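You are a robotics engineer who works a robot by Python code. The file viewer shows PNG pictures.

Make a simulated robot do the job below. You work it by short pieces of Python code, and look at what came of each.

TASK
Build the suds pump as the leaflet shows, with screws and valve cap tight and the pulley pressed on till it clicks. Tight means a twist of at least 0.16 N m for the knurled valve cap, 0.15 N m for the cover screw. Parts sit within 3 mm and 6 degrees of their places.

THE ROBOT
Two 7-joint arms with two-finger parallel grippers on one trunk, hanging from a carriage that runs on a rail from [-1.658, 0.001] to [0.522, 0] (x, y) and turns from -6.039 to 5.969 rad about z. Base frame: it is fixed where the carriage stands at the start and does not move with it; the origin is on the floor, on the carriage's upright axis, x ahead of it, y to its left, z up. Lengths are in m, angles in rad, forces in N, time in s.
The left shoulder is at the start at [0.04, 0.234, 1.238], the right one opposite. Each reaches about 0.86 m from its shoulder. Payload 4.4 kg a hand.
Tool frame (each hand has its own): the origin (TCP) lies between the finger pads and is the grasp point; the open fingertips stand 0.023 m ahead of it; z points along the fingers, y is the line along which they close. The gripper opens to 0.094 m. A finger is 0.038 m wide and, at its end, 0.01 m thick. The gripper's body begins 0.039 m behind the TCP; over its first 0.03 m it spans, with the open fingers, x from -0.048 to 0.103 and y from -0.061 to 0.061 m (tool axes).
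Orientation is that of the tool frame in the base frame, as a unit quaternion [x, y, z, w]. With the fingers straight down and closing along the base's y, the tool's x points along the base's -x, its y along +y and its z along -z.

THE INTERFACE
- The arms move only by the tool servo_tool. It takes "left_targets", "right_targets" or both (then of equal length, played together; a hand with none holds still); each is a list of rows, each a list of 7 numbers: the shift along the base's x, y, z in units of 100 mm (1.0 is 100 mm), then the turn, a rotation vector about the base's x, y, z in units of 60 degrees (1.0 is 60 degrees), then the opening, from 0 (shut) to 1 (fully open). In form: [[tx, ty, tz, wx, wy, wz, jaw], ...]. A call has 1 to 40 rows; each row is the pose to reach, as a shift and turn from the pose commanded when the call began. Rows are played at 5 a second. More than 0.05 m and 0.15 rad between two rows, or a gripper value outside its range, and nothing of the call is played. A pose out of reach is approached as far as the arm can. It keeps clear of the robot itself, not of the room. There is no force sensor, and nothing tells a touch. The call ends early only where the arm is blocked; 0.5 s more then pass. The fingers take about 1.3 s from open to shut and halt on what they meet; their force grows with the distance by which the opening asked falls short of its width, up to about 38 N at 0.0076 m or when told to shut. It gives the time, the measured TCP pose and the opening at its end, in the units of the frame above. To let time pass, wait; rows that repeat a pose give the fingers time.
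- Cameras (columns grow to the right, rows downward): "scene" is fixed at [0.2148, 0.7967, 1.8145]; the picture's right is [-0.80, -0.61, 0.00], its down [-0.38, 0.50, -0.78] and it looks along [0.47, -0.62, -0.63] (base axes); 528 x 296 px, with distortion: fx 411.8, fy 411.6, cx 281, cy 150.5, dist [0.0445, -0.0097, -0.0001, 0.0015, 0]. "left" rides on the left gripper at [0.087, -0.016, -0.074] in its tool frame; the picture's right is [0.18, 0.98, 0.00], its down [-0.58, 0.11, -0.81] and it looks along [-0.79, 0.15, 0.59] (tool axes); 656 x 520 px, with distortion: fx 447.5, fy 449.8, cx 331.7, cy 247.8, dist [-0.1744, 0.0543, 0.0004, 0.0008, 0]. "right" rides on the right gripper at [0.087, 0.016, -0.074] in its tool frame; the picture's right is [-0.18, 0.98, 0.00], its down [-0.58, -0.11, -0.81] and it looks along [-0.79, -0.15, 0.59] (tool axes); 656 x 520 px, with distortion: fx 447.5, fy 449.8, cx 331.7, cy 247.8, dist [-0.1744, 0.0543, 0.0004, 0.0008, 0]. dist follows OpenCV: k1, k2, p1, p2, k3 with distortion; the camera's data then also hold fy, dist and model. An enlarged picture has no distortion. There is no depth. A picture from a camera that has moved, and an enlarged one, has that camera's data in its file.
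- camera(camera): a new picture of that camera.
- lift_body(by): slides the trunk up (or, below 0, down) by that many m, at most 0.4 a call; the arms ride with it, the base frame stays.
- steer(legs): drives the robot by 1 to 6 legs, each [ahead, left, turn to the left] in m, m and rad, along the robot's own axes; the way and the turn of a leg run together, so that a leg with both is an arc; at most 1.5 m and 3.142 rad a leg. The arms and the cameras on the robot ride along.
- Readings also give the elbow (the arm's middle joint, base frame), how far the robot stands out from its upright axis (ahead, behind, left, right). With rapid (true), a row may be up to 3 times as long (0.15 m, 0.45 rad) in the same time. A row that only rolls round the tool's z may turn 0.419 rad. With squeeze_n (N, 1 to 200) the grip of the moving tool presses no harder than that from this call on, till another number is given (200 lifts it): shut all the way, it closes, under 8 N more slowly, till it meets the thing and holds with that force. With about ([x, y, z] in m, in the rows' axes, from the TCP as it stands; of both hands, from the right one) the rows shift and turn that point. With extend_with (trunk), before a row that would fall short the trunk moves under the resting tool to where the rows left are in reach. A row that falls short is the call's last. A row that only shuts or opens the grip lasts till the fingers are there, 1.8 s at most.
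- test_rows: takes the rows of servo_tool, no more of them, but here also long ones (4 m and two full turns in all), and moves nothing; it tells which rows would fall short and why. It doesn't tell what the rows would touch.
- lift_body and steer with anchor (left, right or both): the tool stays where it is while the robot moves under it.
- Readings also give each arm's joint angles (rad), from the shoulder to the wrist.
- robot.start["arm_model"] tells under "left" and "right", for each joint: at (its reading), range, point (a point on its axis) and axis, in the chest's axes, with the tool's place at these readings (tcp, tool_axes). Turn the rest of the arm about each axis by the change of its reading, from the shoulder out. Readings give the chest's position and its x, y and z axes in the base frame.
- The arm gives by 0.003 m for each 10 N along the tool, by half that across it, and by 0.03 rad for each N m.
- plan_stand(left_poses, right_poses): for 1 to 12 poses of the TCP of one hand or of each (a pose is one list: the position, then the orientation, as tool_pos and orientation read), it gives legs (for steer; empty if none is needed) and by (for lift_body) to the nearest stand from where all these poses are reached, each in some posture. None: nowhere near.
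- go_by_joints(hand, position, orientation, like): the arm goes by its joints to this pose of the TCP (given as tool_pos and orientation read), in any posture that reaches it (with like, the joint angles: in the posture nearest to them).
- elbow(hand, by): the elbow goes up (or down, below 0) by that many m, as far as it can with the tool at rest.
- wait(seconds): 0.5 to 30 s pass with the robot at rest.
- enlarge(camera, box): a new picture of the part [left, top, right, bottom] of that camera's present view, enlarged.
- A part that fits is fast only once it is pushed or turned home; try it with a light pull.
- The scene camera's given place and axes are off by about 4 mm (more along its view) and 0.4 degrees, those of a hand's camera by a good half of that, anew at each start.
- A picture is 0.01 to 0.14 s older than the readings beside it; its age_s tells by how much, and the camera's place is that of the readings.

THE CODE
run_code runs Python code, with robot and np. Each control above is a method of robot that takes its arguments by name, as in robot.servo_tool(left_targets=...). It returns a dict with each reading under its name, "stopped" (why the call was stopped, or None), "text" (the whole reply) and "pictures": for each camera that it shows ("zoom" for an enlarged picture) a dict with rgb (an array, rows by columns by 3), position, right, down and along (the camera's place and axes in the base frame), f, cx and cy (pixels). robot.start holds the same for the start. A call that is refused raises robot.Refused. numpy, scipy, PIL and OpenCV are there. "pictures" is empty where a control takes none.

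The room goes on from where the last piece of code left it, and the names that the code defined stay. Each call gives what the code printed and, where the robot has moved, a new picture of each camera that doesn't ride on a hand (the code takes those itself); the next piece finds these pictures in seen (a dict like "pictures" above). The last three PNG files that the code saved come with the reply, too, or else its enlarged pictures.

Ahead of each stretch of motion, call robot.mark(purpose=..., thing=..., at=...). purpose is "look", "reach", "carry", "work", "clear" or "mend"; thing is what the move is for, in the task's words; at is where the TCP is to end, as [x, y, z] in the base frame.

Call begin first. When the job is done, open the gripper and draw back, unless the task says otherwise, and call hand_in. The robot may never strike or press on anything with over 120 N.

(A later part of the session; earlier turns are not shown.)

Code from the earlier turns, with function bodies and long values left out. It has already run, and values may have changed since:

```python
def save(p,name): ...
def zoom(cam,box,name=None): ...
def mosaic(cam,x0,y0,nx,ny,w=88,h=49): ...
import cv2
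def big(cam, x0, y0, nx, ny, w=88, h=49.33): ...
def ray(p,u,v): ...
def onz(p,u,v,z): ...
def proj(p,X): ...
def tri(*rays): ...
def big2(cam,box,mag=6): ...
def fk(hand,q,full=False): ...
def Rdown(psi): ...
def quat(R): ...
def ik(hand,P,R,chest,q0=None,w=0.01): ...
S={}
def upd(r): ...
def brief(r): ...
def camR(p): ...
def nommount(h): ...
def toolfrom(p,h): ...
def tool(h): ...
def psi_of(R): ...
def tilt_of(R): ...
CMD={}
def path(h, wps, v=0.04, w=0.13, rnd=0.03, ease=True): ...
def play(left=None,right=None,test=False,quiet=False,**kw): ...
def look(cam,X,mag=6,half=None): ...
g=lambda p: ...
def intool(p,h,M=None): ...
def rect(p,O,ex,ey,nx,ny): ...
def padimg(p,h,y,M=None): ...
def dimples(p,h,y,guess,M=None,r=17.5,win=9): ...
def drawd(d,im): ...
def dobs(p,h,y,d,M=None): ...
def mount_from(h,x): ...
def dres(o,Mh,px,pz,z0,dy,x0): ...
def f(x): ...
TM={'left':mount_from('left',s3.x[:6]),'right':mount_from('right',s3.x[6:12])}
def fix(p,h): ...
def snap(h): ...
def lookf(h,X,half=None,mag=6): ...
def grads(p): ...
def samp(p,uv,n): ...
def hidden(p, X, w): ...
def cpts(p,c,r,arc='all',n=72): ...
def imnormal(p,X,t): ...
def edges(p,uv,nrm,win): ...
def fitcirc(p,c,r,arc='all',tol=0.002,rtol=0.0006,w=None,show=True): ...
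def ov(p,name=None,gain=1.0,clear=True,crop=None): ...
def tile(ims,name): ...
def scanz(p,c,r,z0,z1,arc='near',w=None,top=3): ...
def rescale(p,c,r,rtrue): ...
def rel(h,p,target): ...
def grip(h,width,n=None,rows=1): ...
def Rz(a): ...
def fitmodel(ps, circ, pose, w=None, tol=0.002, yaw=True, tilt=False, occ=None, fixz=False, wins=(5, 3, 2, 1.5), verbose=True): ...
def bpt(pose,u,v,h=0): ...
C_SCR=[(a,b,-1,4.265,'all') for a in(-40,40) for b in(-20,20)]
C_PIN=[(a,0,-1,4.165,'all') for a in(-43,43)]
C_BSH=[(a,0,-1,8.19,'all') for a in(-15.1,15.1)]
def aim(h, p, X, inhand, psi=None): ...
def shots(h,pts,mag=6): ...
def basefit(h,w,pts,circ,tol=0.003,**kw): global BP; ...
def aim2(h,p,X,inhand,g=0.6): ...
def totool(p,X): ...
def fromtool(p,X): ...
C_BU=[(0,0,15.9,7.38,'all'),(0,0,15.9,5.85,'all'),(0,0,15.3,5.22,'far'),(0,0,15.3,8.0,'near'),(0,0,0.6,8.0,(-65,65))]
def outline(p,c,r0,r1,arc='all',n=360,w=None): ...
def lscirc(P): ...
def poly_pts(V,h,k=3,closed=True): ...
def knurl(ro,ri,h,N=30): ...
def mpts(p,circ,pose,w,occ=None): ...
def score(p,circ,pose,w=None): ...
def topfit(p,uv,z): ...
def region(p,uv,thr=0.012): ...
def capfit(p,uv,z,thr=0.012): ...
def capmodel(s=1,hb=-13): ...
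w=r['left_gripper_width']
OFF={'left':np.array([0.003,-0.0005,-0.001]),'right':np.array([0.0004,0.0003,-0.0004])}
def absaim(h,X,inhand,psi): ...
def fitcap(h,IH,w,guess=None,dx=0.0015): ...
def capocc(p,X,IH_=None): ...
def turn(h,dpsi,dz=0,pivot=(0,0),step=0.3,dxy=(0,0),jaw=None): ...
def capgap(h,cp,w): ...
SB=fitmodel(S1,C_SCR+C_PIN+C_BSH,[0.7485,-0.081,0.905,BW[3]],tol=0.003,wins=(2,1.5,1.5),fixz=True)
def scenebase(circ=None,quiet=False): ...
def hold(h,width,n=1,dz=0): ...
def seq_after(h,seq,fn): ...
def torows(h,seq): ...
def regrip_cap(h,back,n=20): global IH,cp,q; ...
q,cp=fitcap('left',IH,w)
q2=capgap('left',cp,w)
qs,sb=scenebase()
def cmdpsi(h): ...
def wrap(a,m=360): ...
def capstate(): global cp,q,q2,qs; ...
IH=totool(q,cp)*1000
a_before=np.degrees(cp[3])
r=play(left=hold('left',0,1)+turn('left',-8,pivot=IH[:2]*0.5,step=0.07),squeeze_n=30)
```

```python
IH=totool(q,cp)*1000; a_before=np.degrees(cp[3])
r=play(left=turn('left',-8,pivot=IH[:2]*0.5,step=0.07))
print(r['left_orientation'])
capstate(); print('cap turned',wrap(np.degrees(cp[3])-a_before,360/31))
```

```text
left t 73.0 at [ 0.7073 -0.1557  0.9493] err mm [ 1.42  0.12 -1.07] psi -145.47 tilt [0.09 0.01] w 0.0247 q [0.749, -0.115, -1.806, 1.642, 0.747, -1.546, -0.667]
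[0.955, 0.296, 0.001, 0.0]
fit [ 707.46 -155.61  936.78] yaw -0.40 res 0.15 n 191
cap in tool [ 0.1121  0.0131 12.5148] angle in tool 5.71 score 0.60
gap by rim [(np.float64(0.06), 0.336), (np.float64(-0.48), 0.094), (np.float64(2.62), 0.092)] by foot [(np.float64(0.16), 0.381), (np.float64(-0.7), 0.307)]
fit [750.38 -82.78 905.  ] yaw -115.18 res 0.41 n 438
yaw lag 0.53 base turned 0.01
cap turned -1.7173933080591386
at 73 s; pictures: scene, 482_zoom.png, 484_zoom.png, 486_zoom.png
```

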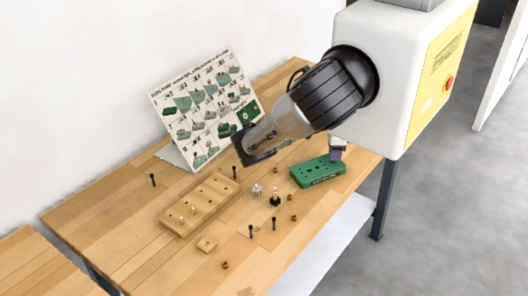

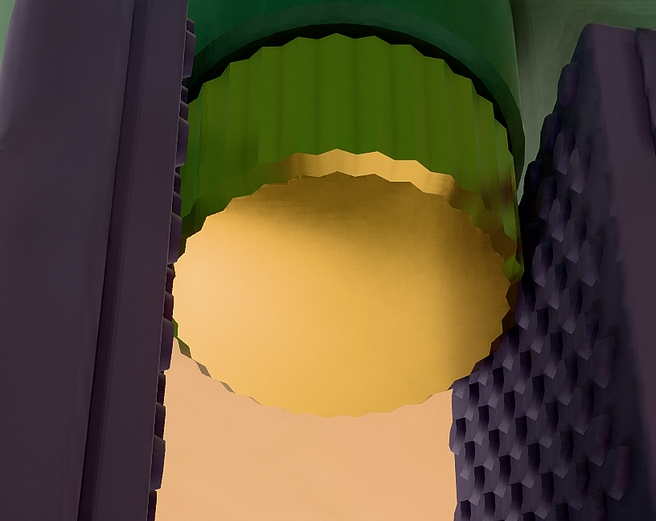

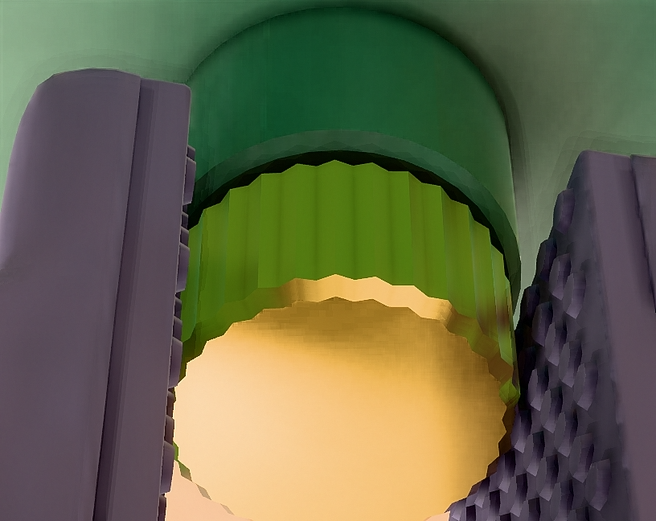

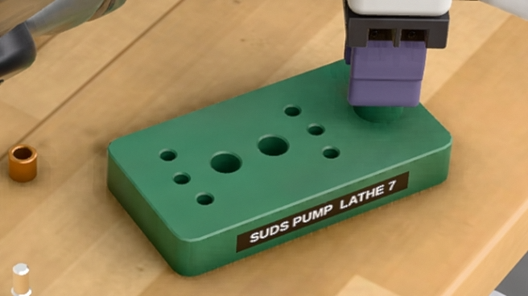

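```python
robot.mark(purpose='clear',thing='valve cap',at=[0.707,-0.155,1.0])
ref=snap('left'); ang0=np.degrees(cp[3])-psi_of(q['toolR'])
r=grip('left',0.036)
new=snap('left')
q,cp=fitcap('left',IH,r['left_gripper_width'],dx=0.001); print('cap angle in tool changed',wrap(np.degrees(cp[3])-psi_of(q['toolR'])-ang0,360/31),'lag now',wrap(psi_of(q['toolR'])-cmdpsi('left')))
def rigid_shift(a,b,z,mask):
    ga,gb=[cv2.cvtColor(p['rgb'],cv2.COLOR_RGB2GRAY) for p in(a,b)]
    pts=cv2.goodFeaturesToTrack(ga,200,0.002,6,mask=mask); nx,st,er=cv2.calcOpticalFlowPyrLK(ga,gb,pts,None,winSize=(21,21))
    return pts[st[:,0]==1,0],nx[st[:,0]==1,0]
tile([ref['rgb'],new['rgb']],'a.png')
```

```text
left t 73.8 at [ 0.7058 -0.1568  0.9491] err mm [-0.15 -1.04 -1.24] psi -146.03 tilt [ 0.12 -0.05] w 0.0357 q [0.749, -0.115, -1.81, 1.642, 0.749, -1.543, -0.674]
fit [ 706.7  -157.36  937.33] yaw -0.02 res 0.13 n 217
cap in tool [ 0.4612  0.9367 11.7988] angle in tool 6.66 score 0.62
cap angle in tool changed 0.9473077943930548 lag now -0.030725459261049082
at 74 s; pictures: scene, a.png
```

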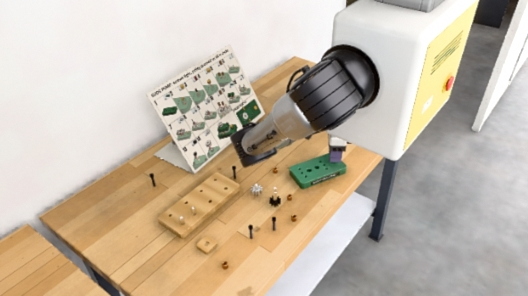

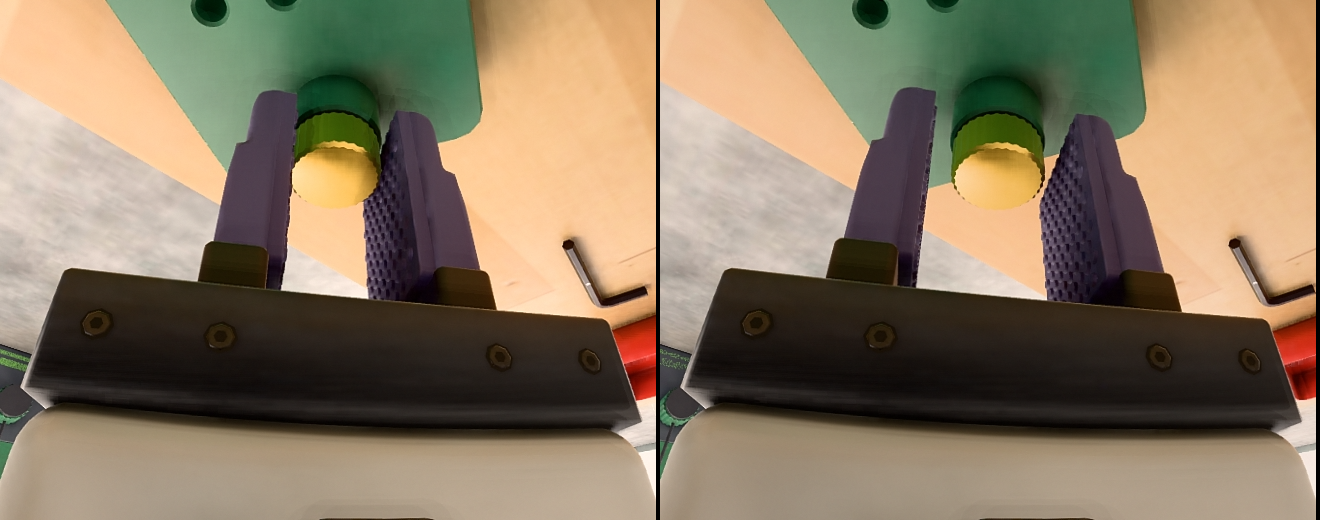

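```python
ZT=0.8785; OFF['left']=np.array([0.002,-0.0006,-0.0011])
BW=np.array([0.7432,-0.0799,0.9067,np.radians(-115.58)])
def W_(h): return S[h+'_gripper_width']
def partfit(h,model,pose,hmid,tol=0.004,mag=6,yaw=False,w=None,**kw):
    q=lookf(h,np.array(pose[:3])+[0,0,hmid/1000],mag=mag); ps_=fitmodel(q,model,pose,w=W_(h) if w is None else w,tol=tol,yaw=yaw,**kw)
    print('  in tool',np.round(totool(q,ps_)*1000,2),'score %.2f'%score(q,model,ps_,W_(h))); return q,ps_
def approach(h,xy,psi,tip,width,via,hover=0.028,base=None):
    tg=absaim(h,[xy[0],xy[1],ZT if base is None else base],[0,0,23+tip],psi)+[0,0,hover]
    sq=path(h,via+[(tg+[0,0,0.02],psi,width),(tg,psi,width)]); return play(**{h:sq})
robot.mark(purpose='reach',thing='bush',at=[0.8525,-0.017,0.91])
P0=CMD['left'][0]
r=approach('left',(0.8525,-0.017),-26,9,0.030,[(P0+[0,0,0.035],-140,None),((0.80,-0.07,0.985),-60,0.03)])
q,pp=partfit('left',C_BU,[0.8525,-0.017,ZT,0],8,mag=5)
tile([ov(q),snap('left')['rgb']],'a.png')
```

```text
left t 77.8 at [ 0.8531 -0.0154  0.9376] err mm [ 2.58  0.98 -2.03] psi -25.79 tilt [-0.16 -0.  ] w 0.0306 q [0.461, 0.199, -1.164, 1.686, 0.506, -1.688, 0.728]
fit [853.62 -17.   877.99] yaw 0.00 res 0.17 n 208
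  in tool [-1.32 -1.11 59.57] score 0.55
at 78 s; pictures: scene, a.png
```

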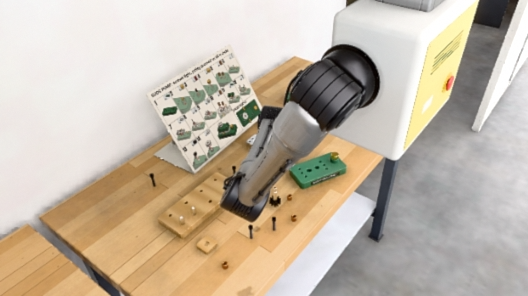

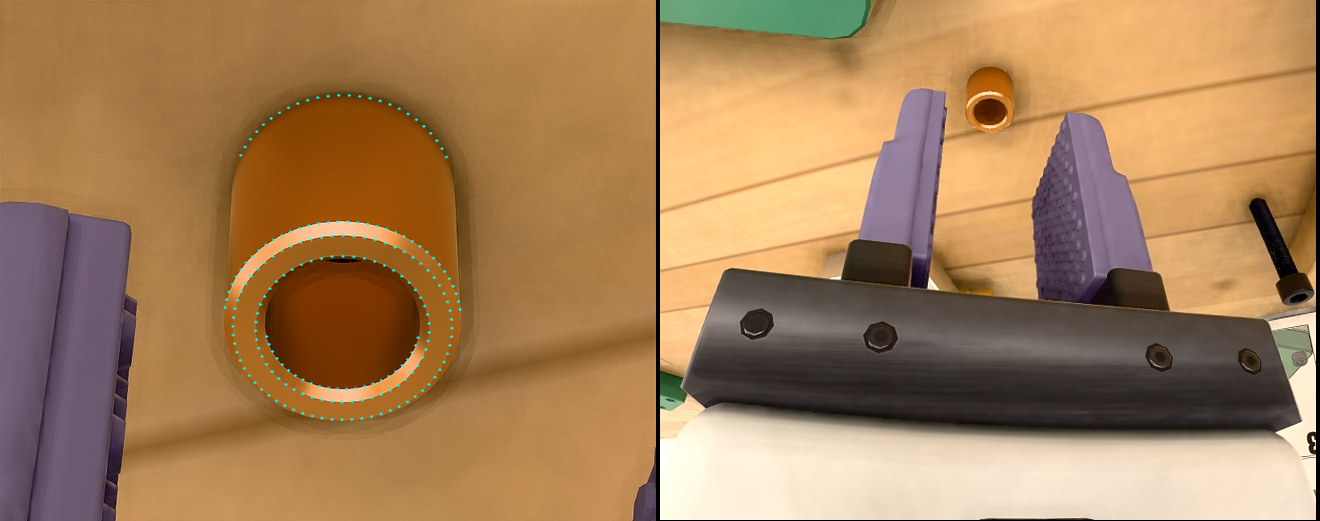

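```python
def grasp(h,q,pp,model,hmid,tip,n,mag=6,lim=2.0,yaw=False,inx=0,**kw):
    tg=aim(h,q,pp[:3],[inx,0,23+tip]); P0=CMD[h][0]
    play(**{h:path(h,[((tg[0],tg[1],(tg[2]+P0[2])/2),None,None),(tg,None,None)],v=0.016)})
    q['_ov']=[]; q,pp=partfit(h,model,pp,hmid,tol=0.0025,mag=mag,yaw=yaw,**kw); e=totool(q,pp)*1000; a=ov(q)
    if not(abs(e[0]-inx)<2.5 and abs(e[1])<lim and abs(e[2]-23-tip)<2.2): tile([a],'a.png'); raise RuntimeError('off')
    grip(h,0,n); raw=snap(h); e2=e.copy(); e2[1]=0
    q,pp=partfit(h,model,[*fromtool(raw,e2),pp[3]],hmid,tol=0.0015,mag=mag,yaw=yaw,**kw)
    tile([a,ov(q)],'a.png'); return totool(q,pp)*1000,q,pp
def inhand(h,model,IH,hmid,mag=6,tol=0.001,yaw=False,ang=0,**kw):
    raw=snap(h); q,pp=partfit(h,model,[*fromtool(raw,IH),ang],hmid,tol=tol,mag=mag,yaw=yaw,**kw); return totool(q,pp)*1000,q,pp
IH,q,pp=grasp('left',q,pp,C_BU,8,9,12,mag=5)
robot.mark(purpose='carry',thing='bush',at=[0.737,-0.093,0.931])
P0=CMD['left'][0]; tg=absaim('left',bpt(BW,15.1,0,5),IH,-26)
r=play(left=path('left',[(P0+[0,0,0.055],None,None),(tg+[0.005,0.003,0.025],None,None),(tg,None,None)]))
PA=[(42,-10),(42,10),(15,0),(-15,0),(-42,-10),(-42,10)]; CA=C_SCR+C_PIN+C_BSH
def cylocc(IH,r,z0,z1):
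    def f(p,X):
        Xt=(X-p['toolP'])@p['toolR']*1000; c=TM[p['cam']][1]*1000; hid=np.zeros(len(X),bool)
        for z in np.arange(IH[2]-z1,IH[2]-z0+.01,0.5):
            s=(z-c[2])/(Xt[:,2]-c[2]); Y=c+(Xt-c)*s[:,None]; hid|=(np.hypot(Y[:,0]-IH[0],Y[:,1]-IH[1])<r+0.3)&(s<1)
        return hid
    return f
BP=BW.copy(); ps=basefit('left',W_('left'),PA,CA,occ=cylocc(IH,8,0,16),tol=0.004); print(totool(ps[0],bpt(BP,15.1,0,0))*1000)
IH,q,pp=inhand('left',C_BU,IH,8,mag=5)
tile([ov(q),ov(ps[2]),snap('left')['rgb']],'b.png')
```

```text
left t 79.1 at [ 0.8522 -0.0182  0.9115] err mm [ 1.12 -0.25 -0.57] psi -25.92 tilt [-0.14  0.07] w 0.0306 q [0.447, 0.187, -1.178, 1.614, 0.483, -1.621, 0.707]
fit [852.2  -17.76 877.41] yaw -0.00 res 0.23 n 208
  in tool [ 0.15  0.4  34.05] score 0.55
left t 80.8 at [ 0.8522 -0.0183  0.9111] err mm [ 1.02 -0.37 -0.96] psi -25.92 tilt [-0.14  0.06] w 0.0154 q [0.445, 0.187, -1.178, 1.613, 0.483, -1.62, 0.707]
fit [851.94 -18.25 877.34] yaw -0.00 res 0.20 n 159
  in tool [ 0.15  0.   33.73] score 0.51
left t 83.3 at [ 0.7382 -0.0938  0.9442] err mm [ 3.36 -0.77 -2.33] psi -25.90 tilt [-0.13  0.03] w 0.0153 q [0.34, 0.051, -1.323, 1.763, 0.353, -1.787, 0.935]
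fit [743.69 -79.88 905.97] yaw -115.56 res 0.19 n 436
[ 0.9302 -0.1864 38.2376]
fit [738.07 -93.68 910.37] yaw 0.00 res 0.25 n 156
  in tool [ 0.06  0.04 33.83] score 0.56
at 83 s; pictures: scene, a.png, b.png
```

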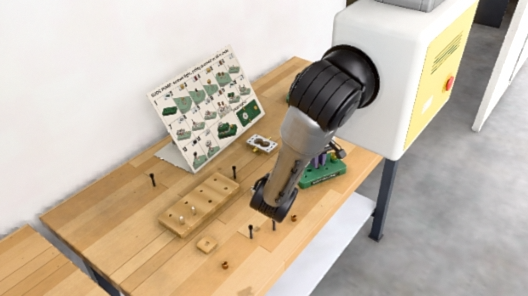

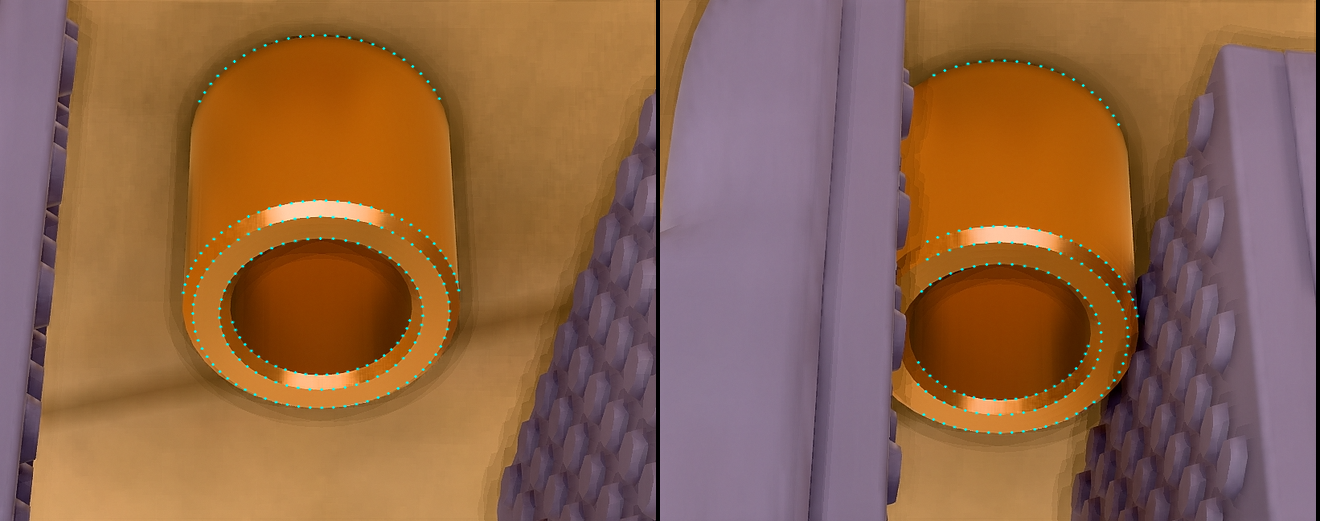

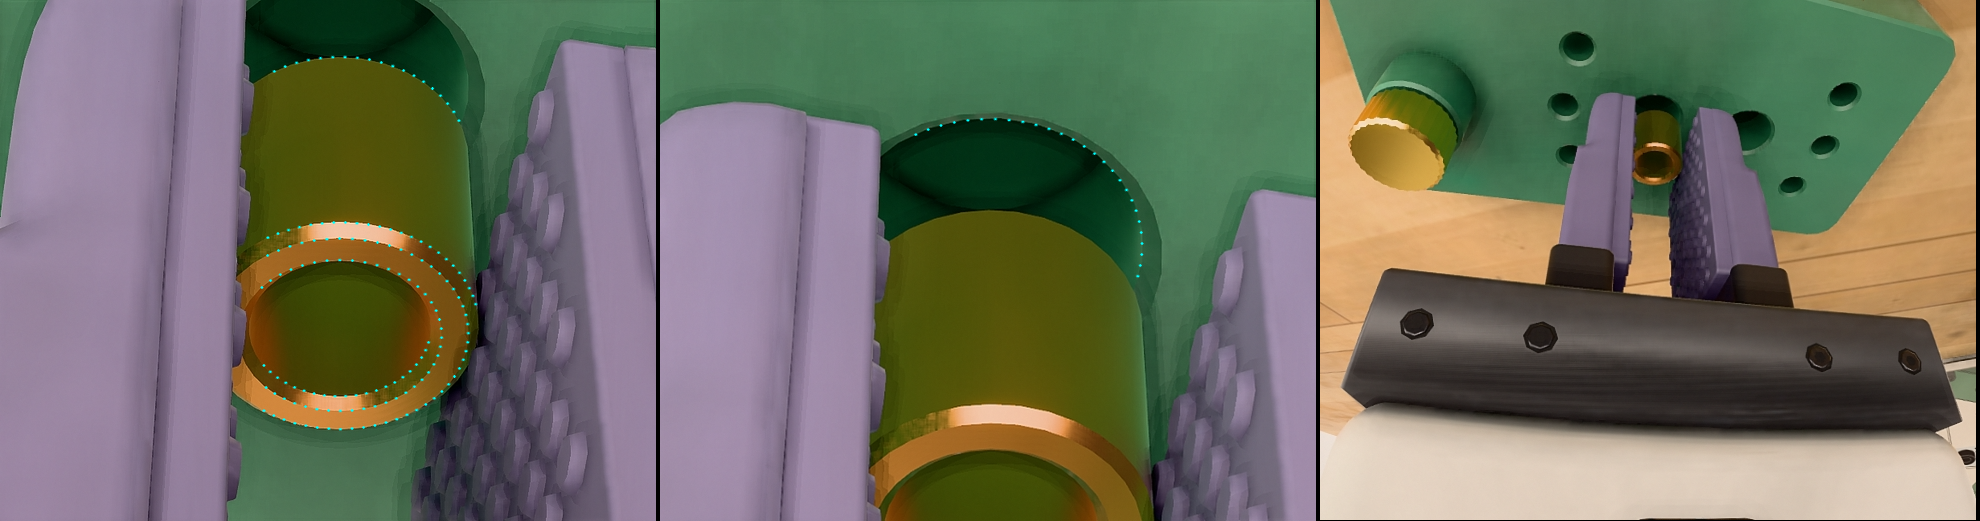

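```python
def insert(h,ps,uvh,IH,depth,PT,CC,occ,lim=0.85,v=0.005,above=0.3,fit=None):
    fit=fit or (lambda: basefit(h,W_(h),PT,CC,occ=occ,tol=0.003))
    for k in range(3):
        tg=aim2(h,ps[0],bpt(BP,*uvh),[IH[0],0,IH[2]+above],0.85 if k==0 else 0.7); P0=CMD[h][0]
        play(**{h:path(h,[((tg[0],tg[1],max(tg[2],(tg[2]+P0[2])/2)),None,None),(tg,None,None)],v=0.004)},quiet=True)
        ps=fit(); e=totool(ps[0],bpt(BP,*uvh))*1000-[IH[0],0,IH[2]]; print('  at mouth, error',np.round(e,2))
        if np.hypot(e[0],e[1])<lim: break
    else: raise RuntimeError('not aligned')
    tg=aim2(h,ps[0],bpt(BP,*uvh),[IH[0],0,IH[2]-depth],0.6)
    play(**{h:path(h,[(tg,None,None)],v=v)})
    ps=fit(); e=totool(ps[0],bpt(BP,*uvh))*1000-[IH[0],0,IH[2]]; print('  inserted, error',np.round(e,2),'wanted',-depth); return ps,e
ps,e=insert('left',ps,(15.1,0,0),IH,9.5,PA,CA,cylocc(IH,8,0,16))
IH2,q,pp=inhand('left',C_BU[:4],IH,12,mag=5); ov(q,'a.png')
```

```text
fit [743.78 -79.7  907.69] yaw -115.66 res 0.22 n 403
  at mouth, error [-1.02 -0.78  1.08]
fit [744.16 -81.84 906.86] yaw -115.59 res 0.20 n 407
  at mouth, error [-0.47 -0.27  0.66]
left t 85.6 at [ 0.7364 -0.0951  0.9307] err mm [ 1.77 -1.17 -0.8 ] psi -26.00 tilt [-0.15 -0.01] w 0.0153 q [0.33, 0.054, -1.33, 1.73, 0.34, -1.747, 0.929]
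fit [742.66 -81.63 906.43] yaw -115.67 res 0.22 n 371
  inserted, error [ 0.07 -0.26 -9.58] wanted -9.5
fit [735.89 -94.93 897.31] yaw 0.00 res 0.20 n 137
  in tool [ 0.45 -0.06 33.38] score 0.59
at 86 s; pictures: scene, a.png
```

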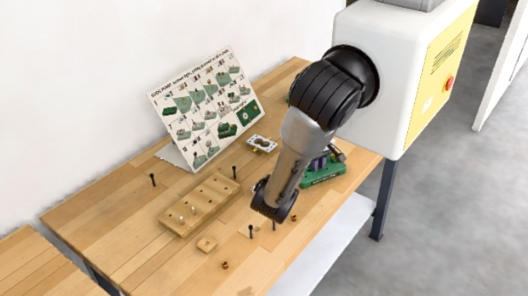

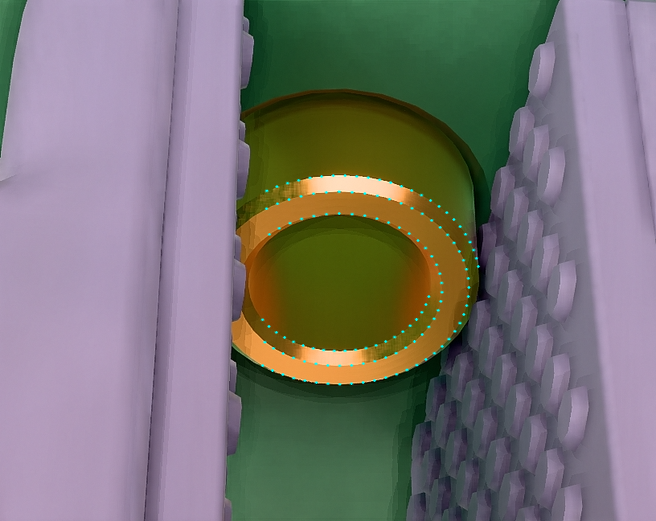

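```python
robot.mark(purpose='clear',thing='bush',at=[0.737,-0.093,0.96])
r=grip('left',0.028)
ps=basefit('left',W_('left'),PA,C_SCR+C_PIN)
q=lookf('left',bpt(BP,15.1,0,0),mag=5); print([(round((z-BP[2])*1000,2),s) for z,s in scanz(q,bpt(BP,15.1,0),0.00585,BP[2]-0.003,BP[2]+0.008,'all',w=W_('left'))]); save(q,'a.png')
```

```text
left t 86.4 at [ 0.7361 -0.0936  0.9311] err mm [ 1.47  0.29 -0.42] psi -25.95 tilt [-0.16 -0.03] w 0.0282 q [0.328, 0.056, -1.332, 1.731, 0.34, -1.749, 0.929]
fit [743.1  -81.01 907.37] yaw -115.57 res 0.19 n 197
[(np.float64(-0.22), 0.391), (np.float64(1.58), 0.303), (np.float64(-1.56), 0.27)]
at 86 s; pictures: scene, a.png
```

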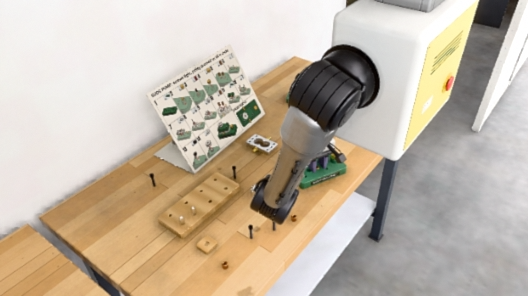

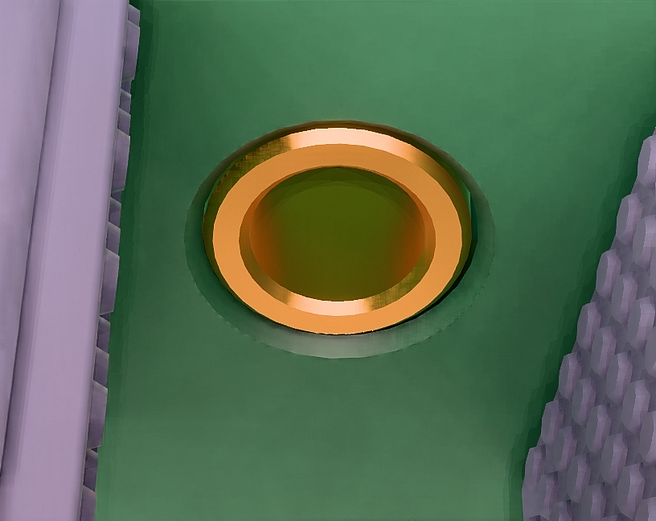

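```python
robot.mark(purpose='reach',thing='bush',at=[0.679,0.117,0.911])
P0=CMD['left'][0]
r=approach('left',(0.679,0.1165),-26,9,0.030,[(P0+[-0.003,0.005,0.04],None,None),((0.682,0.06,0.975),None,0.03)])
q,pp=partfit('left',C_BU,[0.679,0.1165,ZT,0],8,mag=5,tol=0.006)
raw=snap('left'); tile([ov(q),raw['rgb']],'a.png')
GV=fix(big2('left',[380,60,656,330],4),'left')
```

```text
left t 89.0 at [0.6786 0.1174 0.9398] err mm [1.57 0.31 0.19] psi -26.01 tilt [ 0.06 -0.26] w 0.0321 q [0.183, 0.649, -1.306, 2.234, 0.34, -1.635, 0.922]
fit [680.7  117.1  879.73] yaw 0.00 res 0.15 n 208
  in tool [-1.88  0.87 60.06] score 0.55
at 89 s; pictures: scene, a.png
```

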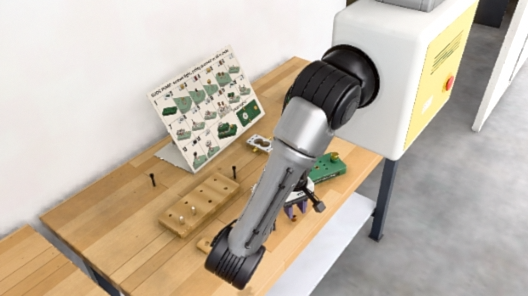

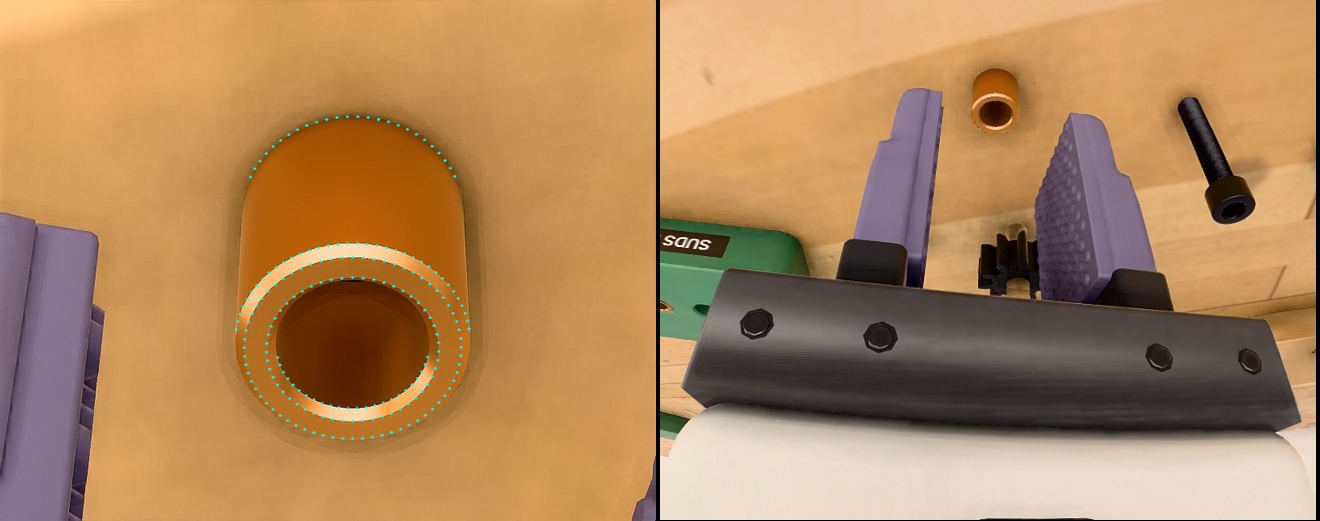

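```python
IH,q,pp=grasp('left',q,pp,C_BU,8,9.5,12,mag=5)
BW=np.array([0.7433,-0.0802,0.9068,np.radians(-115.6)])
robot.mark(purpose='carry',thing='bush',at=[0.750,-0.066,0.931])
P0=CMD['left'][0]; tg=absaim('left',bpt(BW,-15.1,0,4),IH,-26)
r=play(left=path('left',[(P0+[0,-0.003,0.06],None,None),((0.695,0.04,0.975),None,None),(tg+[-0.005,0.008,0.022],None,None),(tg,None,None)]))
CA=C_SCR+C_PIN+[C_BSH[0]]
BP=BW.copy(); ps=basefit('left',W_('left'),PA,CA,occ=cylocc(IH,8,0,16),tol=0.004); print(totool(ps[0],bpt(BP,-15.1,0,0))*1000)
IH,q,pp=inhand('left',C_BU,IH,8,mag=5)
ps,e=insert('left',ps,(-15.1,0,0),IH,IH[2]-24.3,PA,CA,cylocc(IH,8,0,16))
IH2,q,pp=inhand('left',C_BU[:4],IH,12,mag=5); ov(q,'b.png')
```

```text
left t 90.5 at [0.6804 0.1165 0.9118] err mm [ 1.33 -0.41 -0.2 ] psi -25.99 tilt [ 0.01 -0.28] w 0.0324 q [0.173, 0.641, -1.311, 2.15, 0.323, -1.56, 0.899]
fit [679.47 115.8  878.87] yaw 0.00 res 0.22 n 208
  in tool [ 0.61 -0.93 32.97] score 0.53
left t 92.5 at [0.6805 0.1166 0.9116] err mm [ 1.44 -0.3  -0.39] psi -25.98 tilt [ 0.02 -0.27] w 0.0153 q [0.173, 0.641, -1.311, 2.149, 0.323, -1.559, 0.899]
fit [679.91 116.8  878.99] yaw 0.00 res 0.23 n 157
  in tool [ 0.72  0.01 32.66] score 0.51
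left t 94.7 at [ 0.7494 -0.0658  0.9438] err mm [ 0.9   0.55 -0.74] psi -25.96 tilt [ 0.04 -0.14] w 0.0152 q [0.351, 0.124, -1.307, 1.812, 0.38, -1.772, 0.92]
fit [743.6  -80.06 906.59] yaw -115.65 res 0.21 n 308
[-0.9323 -0.2097 37.2313]
fit [748.95 -65.59 910.95] yaw 0.00 res 0.21 n 156
  in tool [ 0.51  0.03 32.86] score 0.57
fit [743.46 -80.55 906.32] yaw -115.61 res 0.18 n 301
  at mouth, error [0.06 0.23 0.19]
left t 96.5 at [ 0.7516 -0.0665  0.9303] err mm [ 2.13  0.35 -1.4 ] psi -26.01 tilt [-0.04 -0.22] w 0.0152 q [0.346, 0.124, -1.311, 1.773, 0.372, -1.731, 0.908]
fit [744.39 -80.17 906.65] yaw -115.66 res 0.20 n 260
  inserted, error [ 0.16 -0.24 -9.18] wanted -8.560172868650564
fit [751.34 -66.44 897.33] yaw 0.00 res 0.20 n 137
  in tool [ 0.36  0.08 33.01] score 0.59
at 97 s; pictures: scene, a.png, b.png
```

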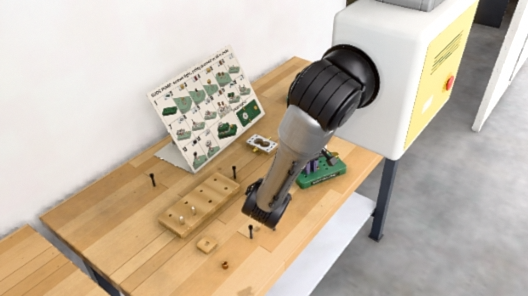

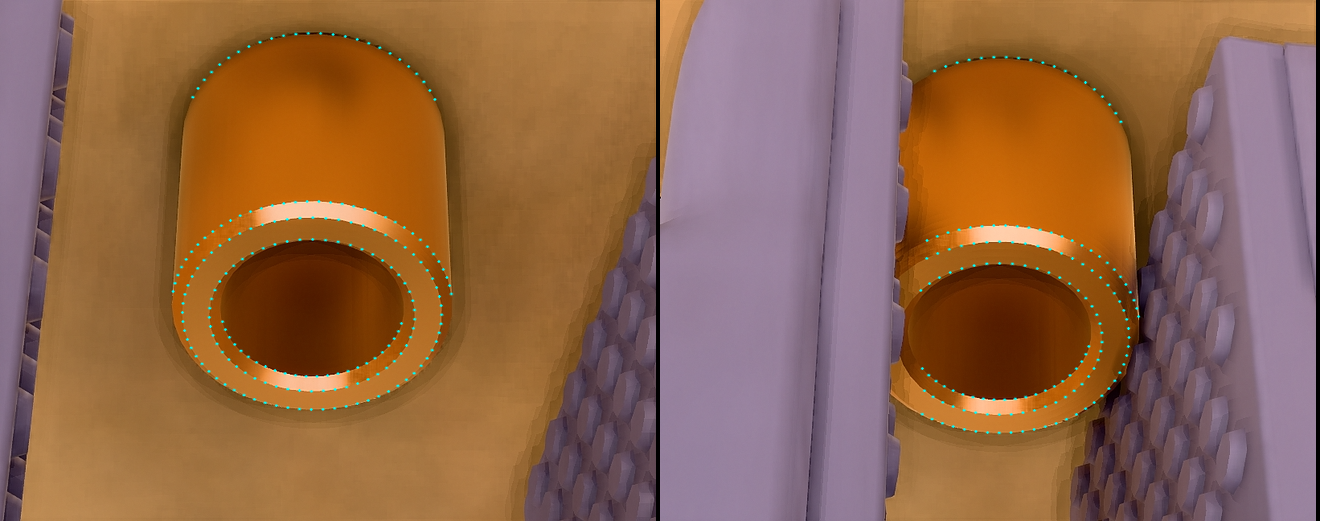

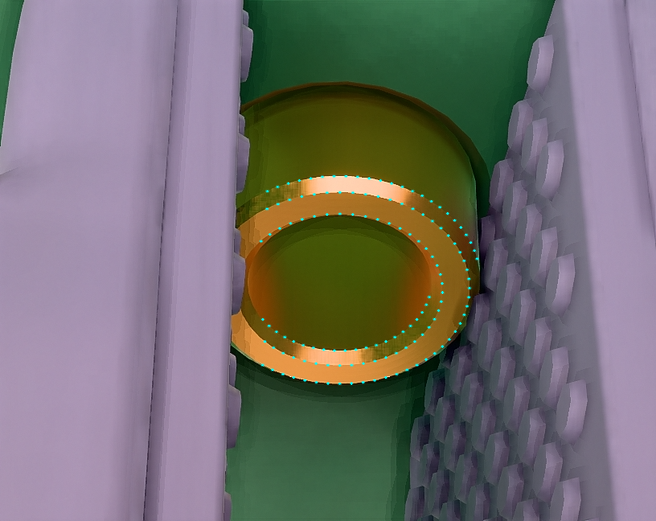

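```python
robot.mark(purpose='clear',thing='bush',at=[0.750,-0.066,0.97])
r=grip('left',0.024)
ps=basefit('left',W_('left'),PA,C_SCR+C_PIN)
q=lookf('left',bpt(BP,-15.1,0,0),mag=5); sc=scanz(q,bpt(BP,-15.1,0),0.00585,BP[2]-0.003,BP[2]+0.008,'all',w=W_('left')); print([(round((z-BP[2])*1000,2),s) for z,s in sc]); a=q['rgb']
assert abs(sc[0][0]-BP[2])<0.0007
robot.mark(purpose='reach',thing='dowel pin',at=[0.917,0.292,0.94])
P0=CMD['left'][0]
r=approach('left',(0.917,0.292),-26,38,0.024,[(P0+[0.003,0.003,0.06],None,None),((0.80,0.03,1.025),None,None),((0.89,0.24,1.02),None,None)])
q=lookf('left',[0.917,0.292,0.915],mag=4); P1=q
tile([a,q['rgb'],snap('left')['rgb']],'a.png')
```

```text
left t 97.9 at [ 0.7513 -0.0667  0.9303] err mm [ 1.83  0.14 -1.4 ] psi -26.01 tilt [-0.04 -0.23] w 0.024 q [0.344, 0.122, -1.311, 1.773, 0.37, -1.731, 0.908]
fit [744.01 -80.39 906.83] yaw -115.68 res 0.21 n 218
[(np.float64(-0.32), 0.437), (np.float64(1.56), 0.341), (np.float64(1.36), 0.308)]
left t 101.2 at [0.9157 0.2917 0.9688] err mm [ 0.72 -0.9   0.2 ] psi -25.99 tilt [ 0.01 -0.21] w 0.024 q [0.55, 0.897, -1.059, 1.826, 0.922, -1.388, 0.375]
at 101 s; pictures: scene, a.png
```

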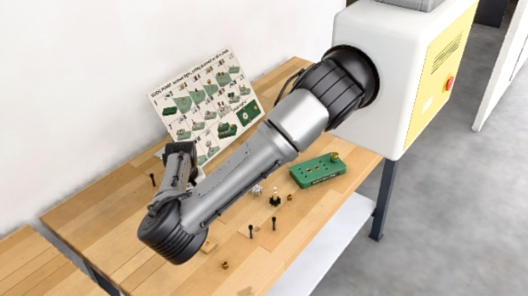

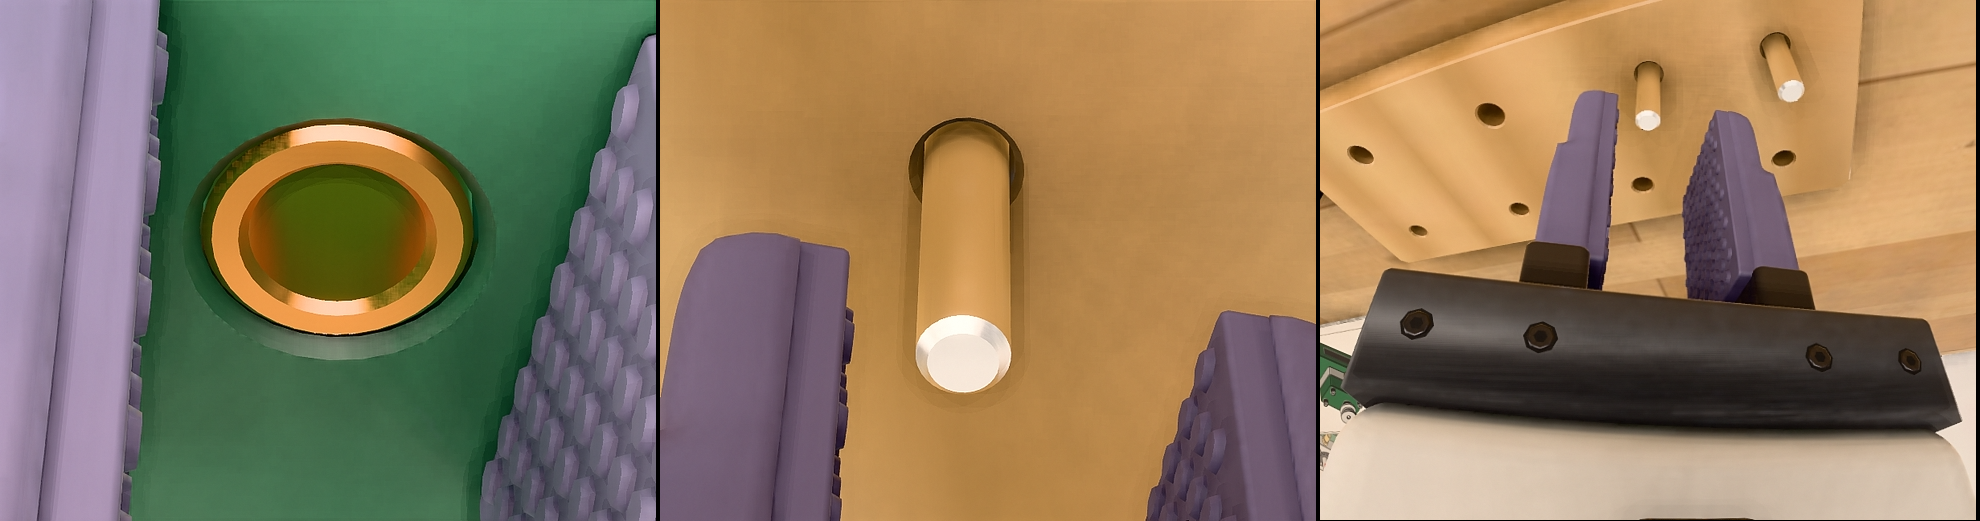

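```python
C_PN=[(0,0,0,2.99,'all'),(0,0,-1,3.99,(-110,110))]
q=lookf('left',onz(P1,303,362,0.928),mag=6); c=onz(P1,303,362,0.928)
pp=fitmodel(q,C_PN,[*c,0],w=W_('left'),tol=0.0005,yaw=False); print(totool(q,pp)*1000)
c,rr,e=fitcirc(P1,onz(P1,306,170,0.8985),0.0058,arc=(-110,110),tol=0.001); print(c,rr)
o=P1['position']; d=c-o; s=((pp[:2]-o[:2])@d[:2])/(d[:2]@d[:2]); print('hole if upright',o+d*s,rr*s)
# second pin
raw=snap('left'); q2=lookf('left',onz(raw,471,90,0.928)); pp2=fitmodel(q2,C_PN,[*onz(raw,471,92,pp[2]),0],tol=0.001,yaw=False)
tile([ov(q),ov(P1),ov(q2)],'a.png')
```

```text
fit [916.21 289.37 929.84] yaw -0.00 res 0.10 n 81
[-1.395  -1.7584 38.9664]
[0.9183 0.2888 0.8985] 0.005499364943419457
hole if upright [0.9162 0.2894 0.9019] 0.0053694821979338595
fit [916.31 334.28 929.81] yaw -0.00 res 0.12 n 81
at 101 s; pictures: a.png
```

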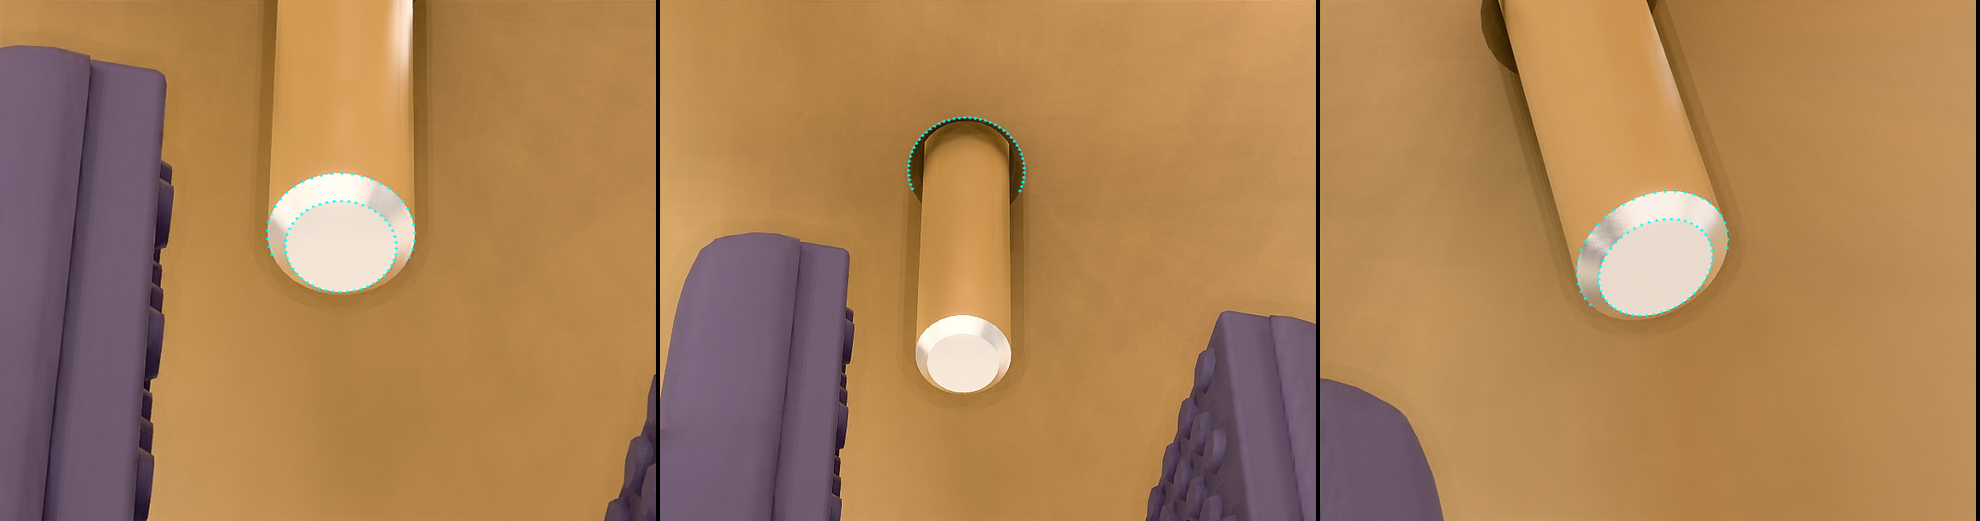

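```python
PIN2=pp2.copy()
IH,q,pp=grasp('left',q,pp,C_PN,0,-14,15,mag=6)
robot.mark(purpose='carry',thing='dowel pin',at=[0.725,-0.119,0.94])
P0=CMD['left'][0]; tg=absaim('left',bpt(BW,43,0,10),[IH[0],0,IH[2]+46],-26)
r=play(left=path('left',[(P0+[0,0,0.032],None,None)],v=0.014,ease=False)+seq_after('left',[(P0+[0,0,0.032],CMD['left'][1],0)],lambda:path('left',[(P0+[0,0,0.08],None,None),((0.86,0.17,1.035),None,None),((0.77,-0.03,1.03),None,None),(tg+[0.005,0.01,0.025],None,None),(tg,None,None)]))[1:])
raw=snap('left'); q=lookf('left',fromtool(raw,[0,0,32]),mag=4); q2=lookf('left',fromtool(raw,[0,0,55]),mag=6)
tile([q['rgb'],q2['rgb'],raw['rgb']],'b.png')
```

```text
left t 102.2 at [0.9164 0.2891 0.9378] err mm [ 0.94 -1.22 -0.82] psi -26.03 tilt [-0.12 -0.26] w 0.024 q [0.524, 0.859, -1.075, 1.752, 0.887, -1.335, 0.354]
fit [916.53 289.2  928.07] yaw -0.00 res 0.12 n 81
  in tool [-0.04  0.2   9.75] score 0.47
left t 103.8 at [0.9162 0.2891 0.9376] err mm [ 0.75 -1.23 -1.  ] psi -26.04 tilt [-0.11 -0.25] w 0.0069 q [0.524, 0.859, -1.075, 1.752, 0.885, -1.335, 0.354]
fit [916.41 288.8  928.88] yaw -0.00 res 0.15 n 30
  in tool [-0.26 -0.13  8.76] score 0.44
left t 107.8 at [ 0.7228 -0.1191  0.9719] err mm [ 0.27 -0.84 -0.73] psi -26.04 tilt [-0.02 -0.16] w 0.0069 q [0.597, 0.01, -1.585, 1.785, 0.606, -1.73, 1.246]
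at 108 s; pictures: scene, a.png, b.png
```

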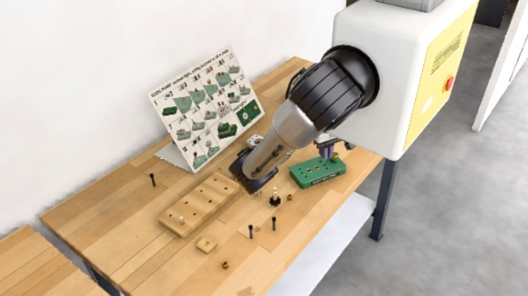

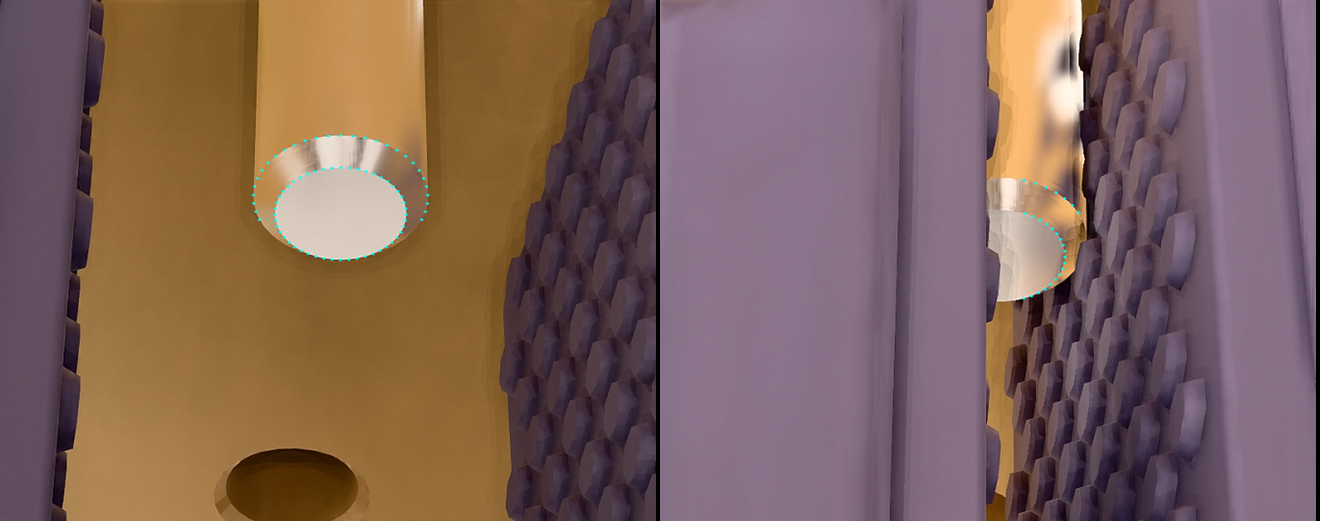

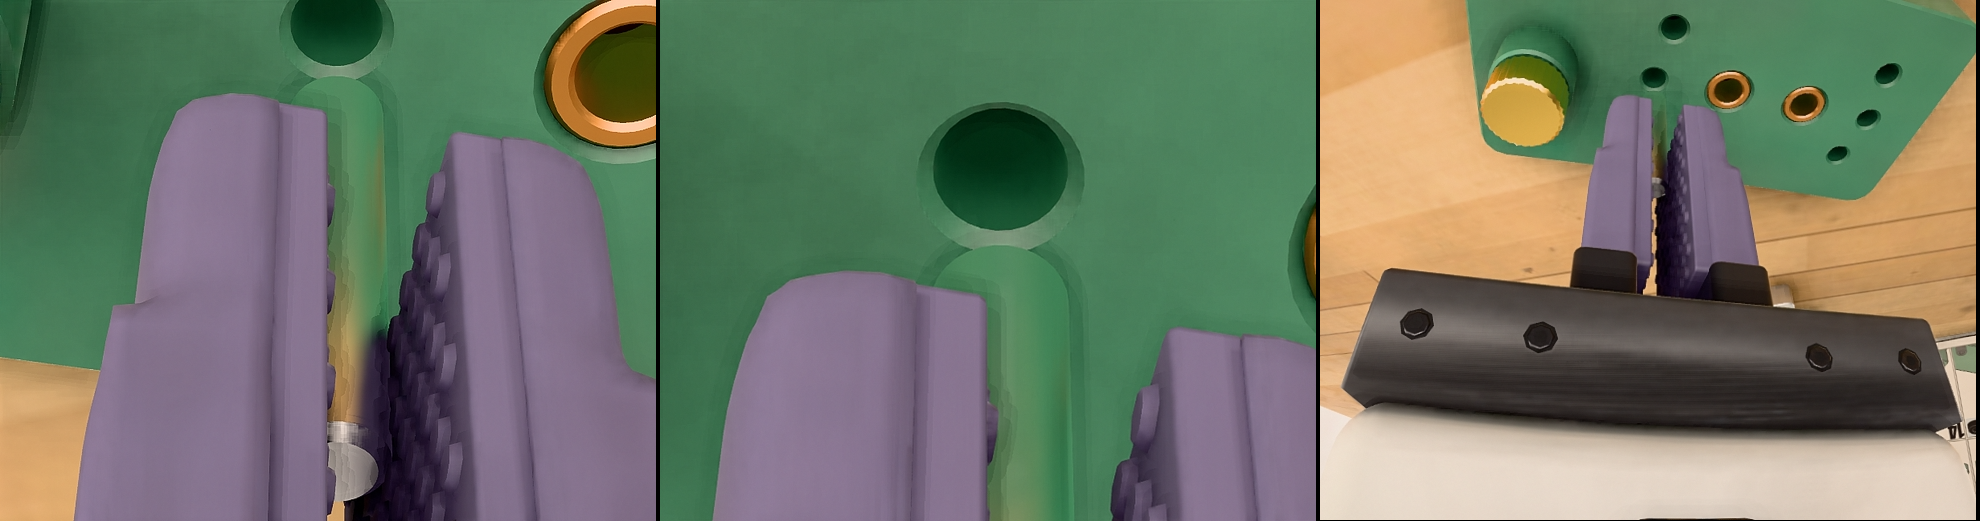

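```python
CA=C_SCR+C_PIN+[(a,0,-0.1,5.85,'all') for a in(-15.1,15.1)]
BP=BW.copy(); ps=basefit('left',W_('left'),PA,CA,tol=0.004); print(totool(ps[0],bpt(BP,43,0,0))*1000)
def tooledge(q,r,xs,zs,arc=(-60,60),y=0):
    out=[]
    for x in xs:
        c=fromtool(q,[x,y,0]); a=scanz(q,c,r/1000,c[2]-zs[1]/1000,c[2]-zs[0]/1000,arc,w=W_(q['cam']),top=2); out.append((x,[(round(float(c[2]-z)*1000,2),s) for z,s in a]))
    return out
print(tooledge(q2,3.99,[-1,0,1],(42,58),(-20,70)))
def scenecam(X,circ):
    # scene picture, shifted so that the base lies where the hand camera has it
    qb=lookf('scene',bpt(SB,10,0,0)); sb=fitmodel(qb,circ,SB,tol=0.002,wins=(2,1.5,1.5),fixz=True,verbose=False)
    Xl=Rz(-BP[3])@(np.array(X)-BP[:3]); q=lookf('scene',sb[:3]+Rz(sb[3])@Xl); q=dict(q); R=Rz(BP[3]-sb[3])
    q['position']=BP[:3]+R@(q['position']-sb[:3])
    for k in('right','down','along'): q[k]=R@q[k]
    return q
qs=scenecam(bpt(BP,43,0,12),C_SCR+C_PIN)
def zoomin(q,X,half=50,k=5,pts=None):
    u,v=proj(q,X); x0,y0=int(u-half),int(v-half); im=cv2.resize(q['rgb'][max(y0,0):y0+2*half,max(x0,0):x0+2*half],None,fx=k,fy=k,interpolation=cv2.INTER_CUBIC)
    for P in pts or []:
        for a,b in np.atleast_2d(proj(q,P)): cv2.circle(im,(int(((a-max(x0,0)+.5)*k-.5)*16),int(((b-max(y0,0)+.5)*k-.5)*16)),14,(255,0,255),-1,cv2.LINE_AA,4)
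    return im
def ringpts(c,r,n=40): th=np.linspace(0,2*np.pi,n,endpoint=False); return np.array(c)+r/1000*np.stack([np.cos(th),np.sin(th),0*th],1)
c=fromtool(q2,[0,0,50]); tile([zoomin(qs,c,40,8),zoomin(qs,c,40,8,[ringpts(fromtool(q2,[0,0,z]),4) for z in(40,48,52)]+[ringpts(bpt(BP,43,0,-1),4.2)])],'a.png')
```

```text
fit [743.39 -81.02 906.73] yaw -115.65 res 0.20 n 545
[-2.0717  0.4549 65.1978]
[(-1, [(50.72, 0.355), (52.22, 0.267)]), (0, [(49.3, 0.333), (50.76, 0.259)]), (1, [(47.82, 0.268), (49.28, 0.255)])]
at 108 s; pictures: a.png
```

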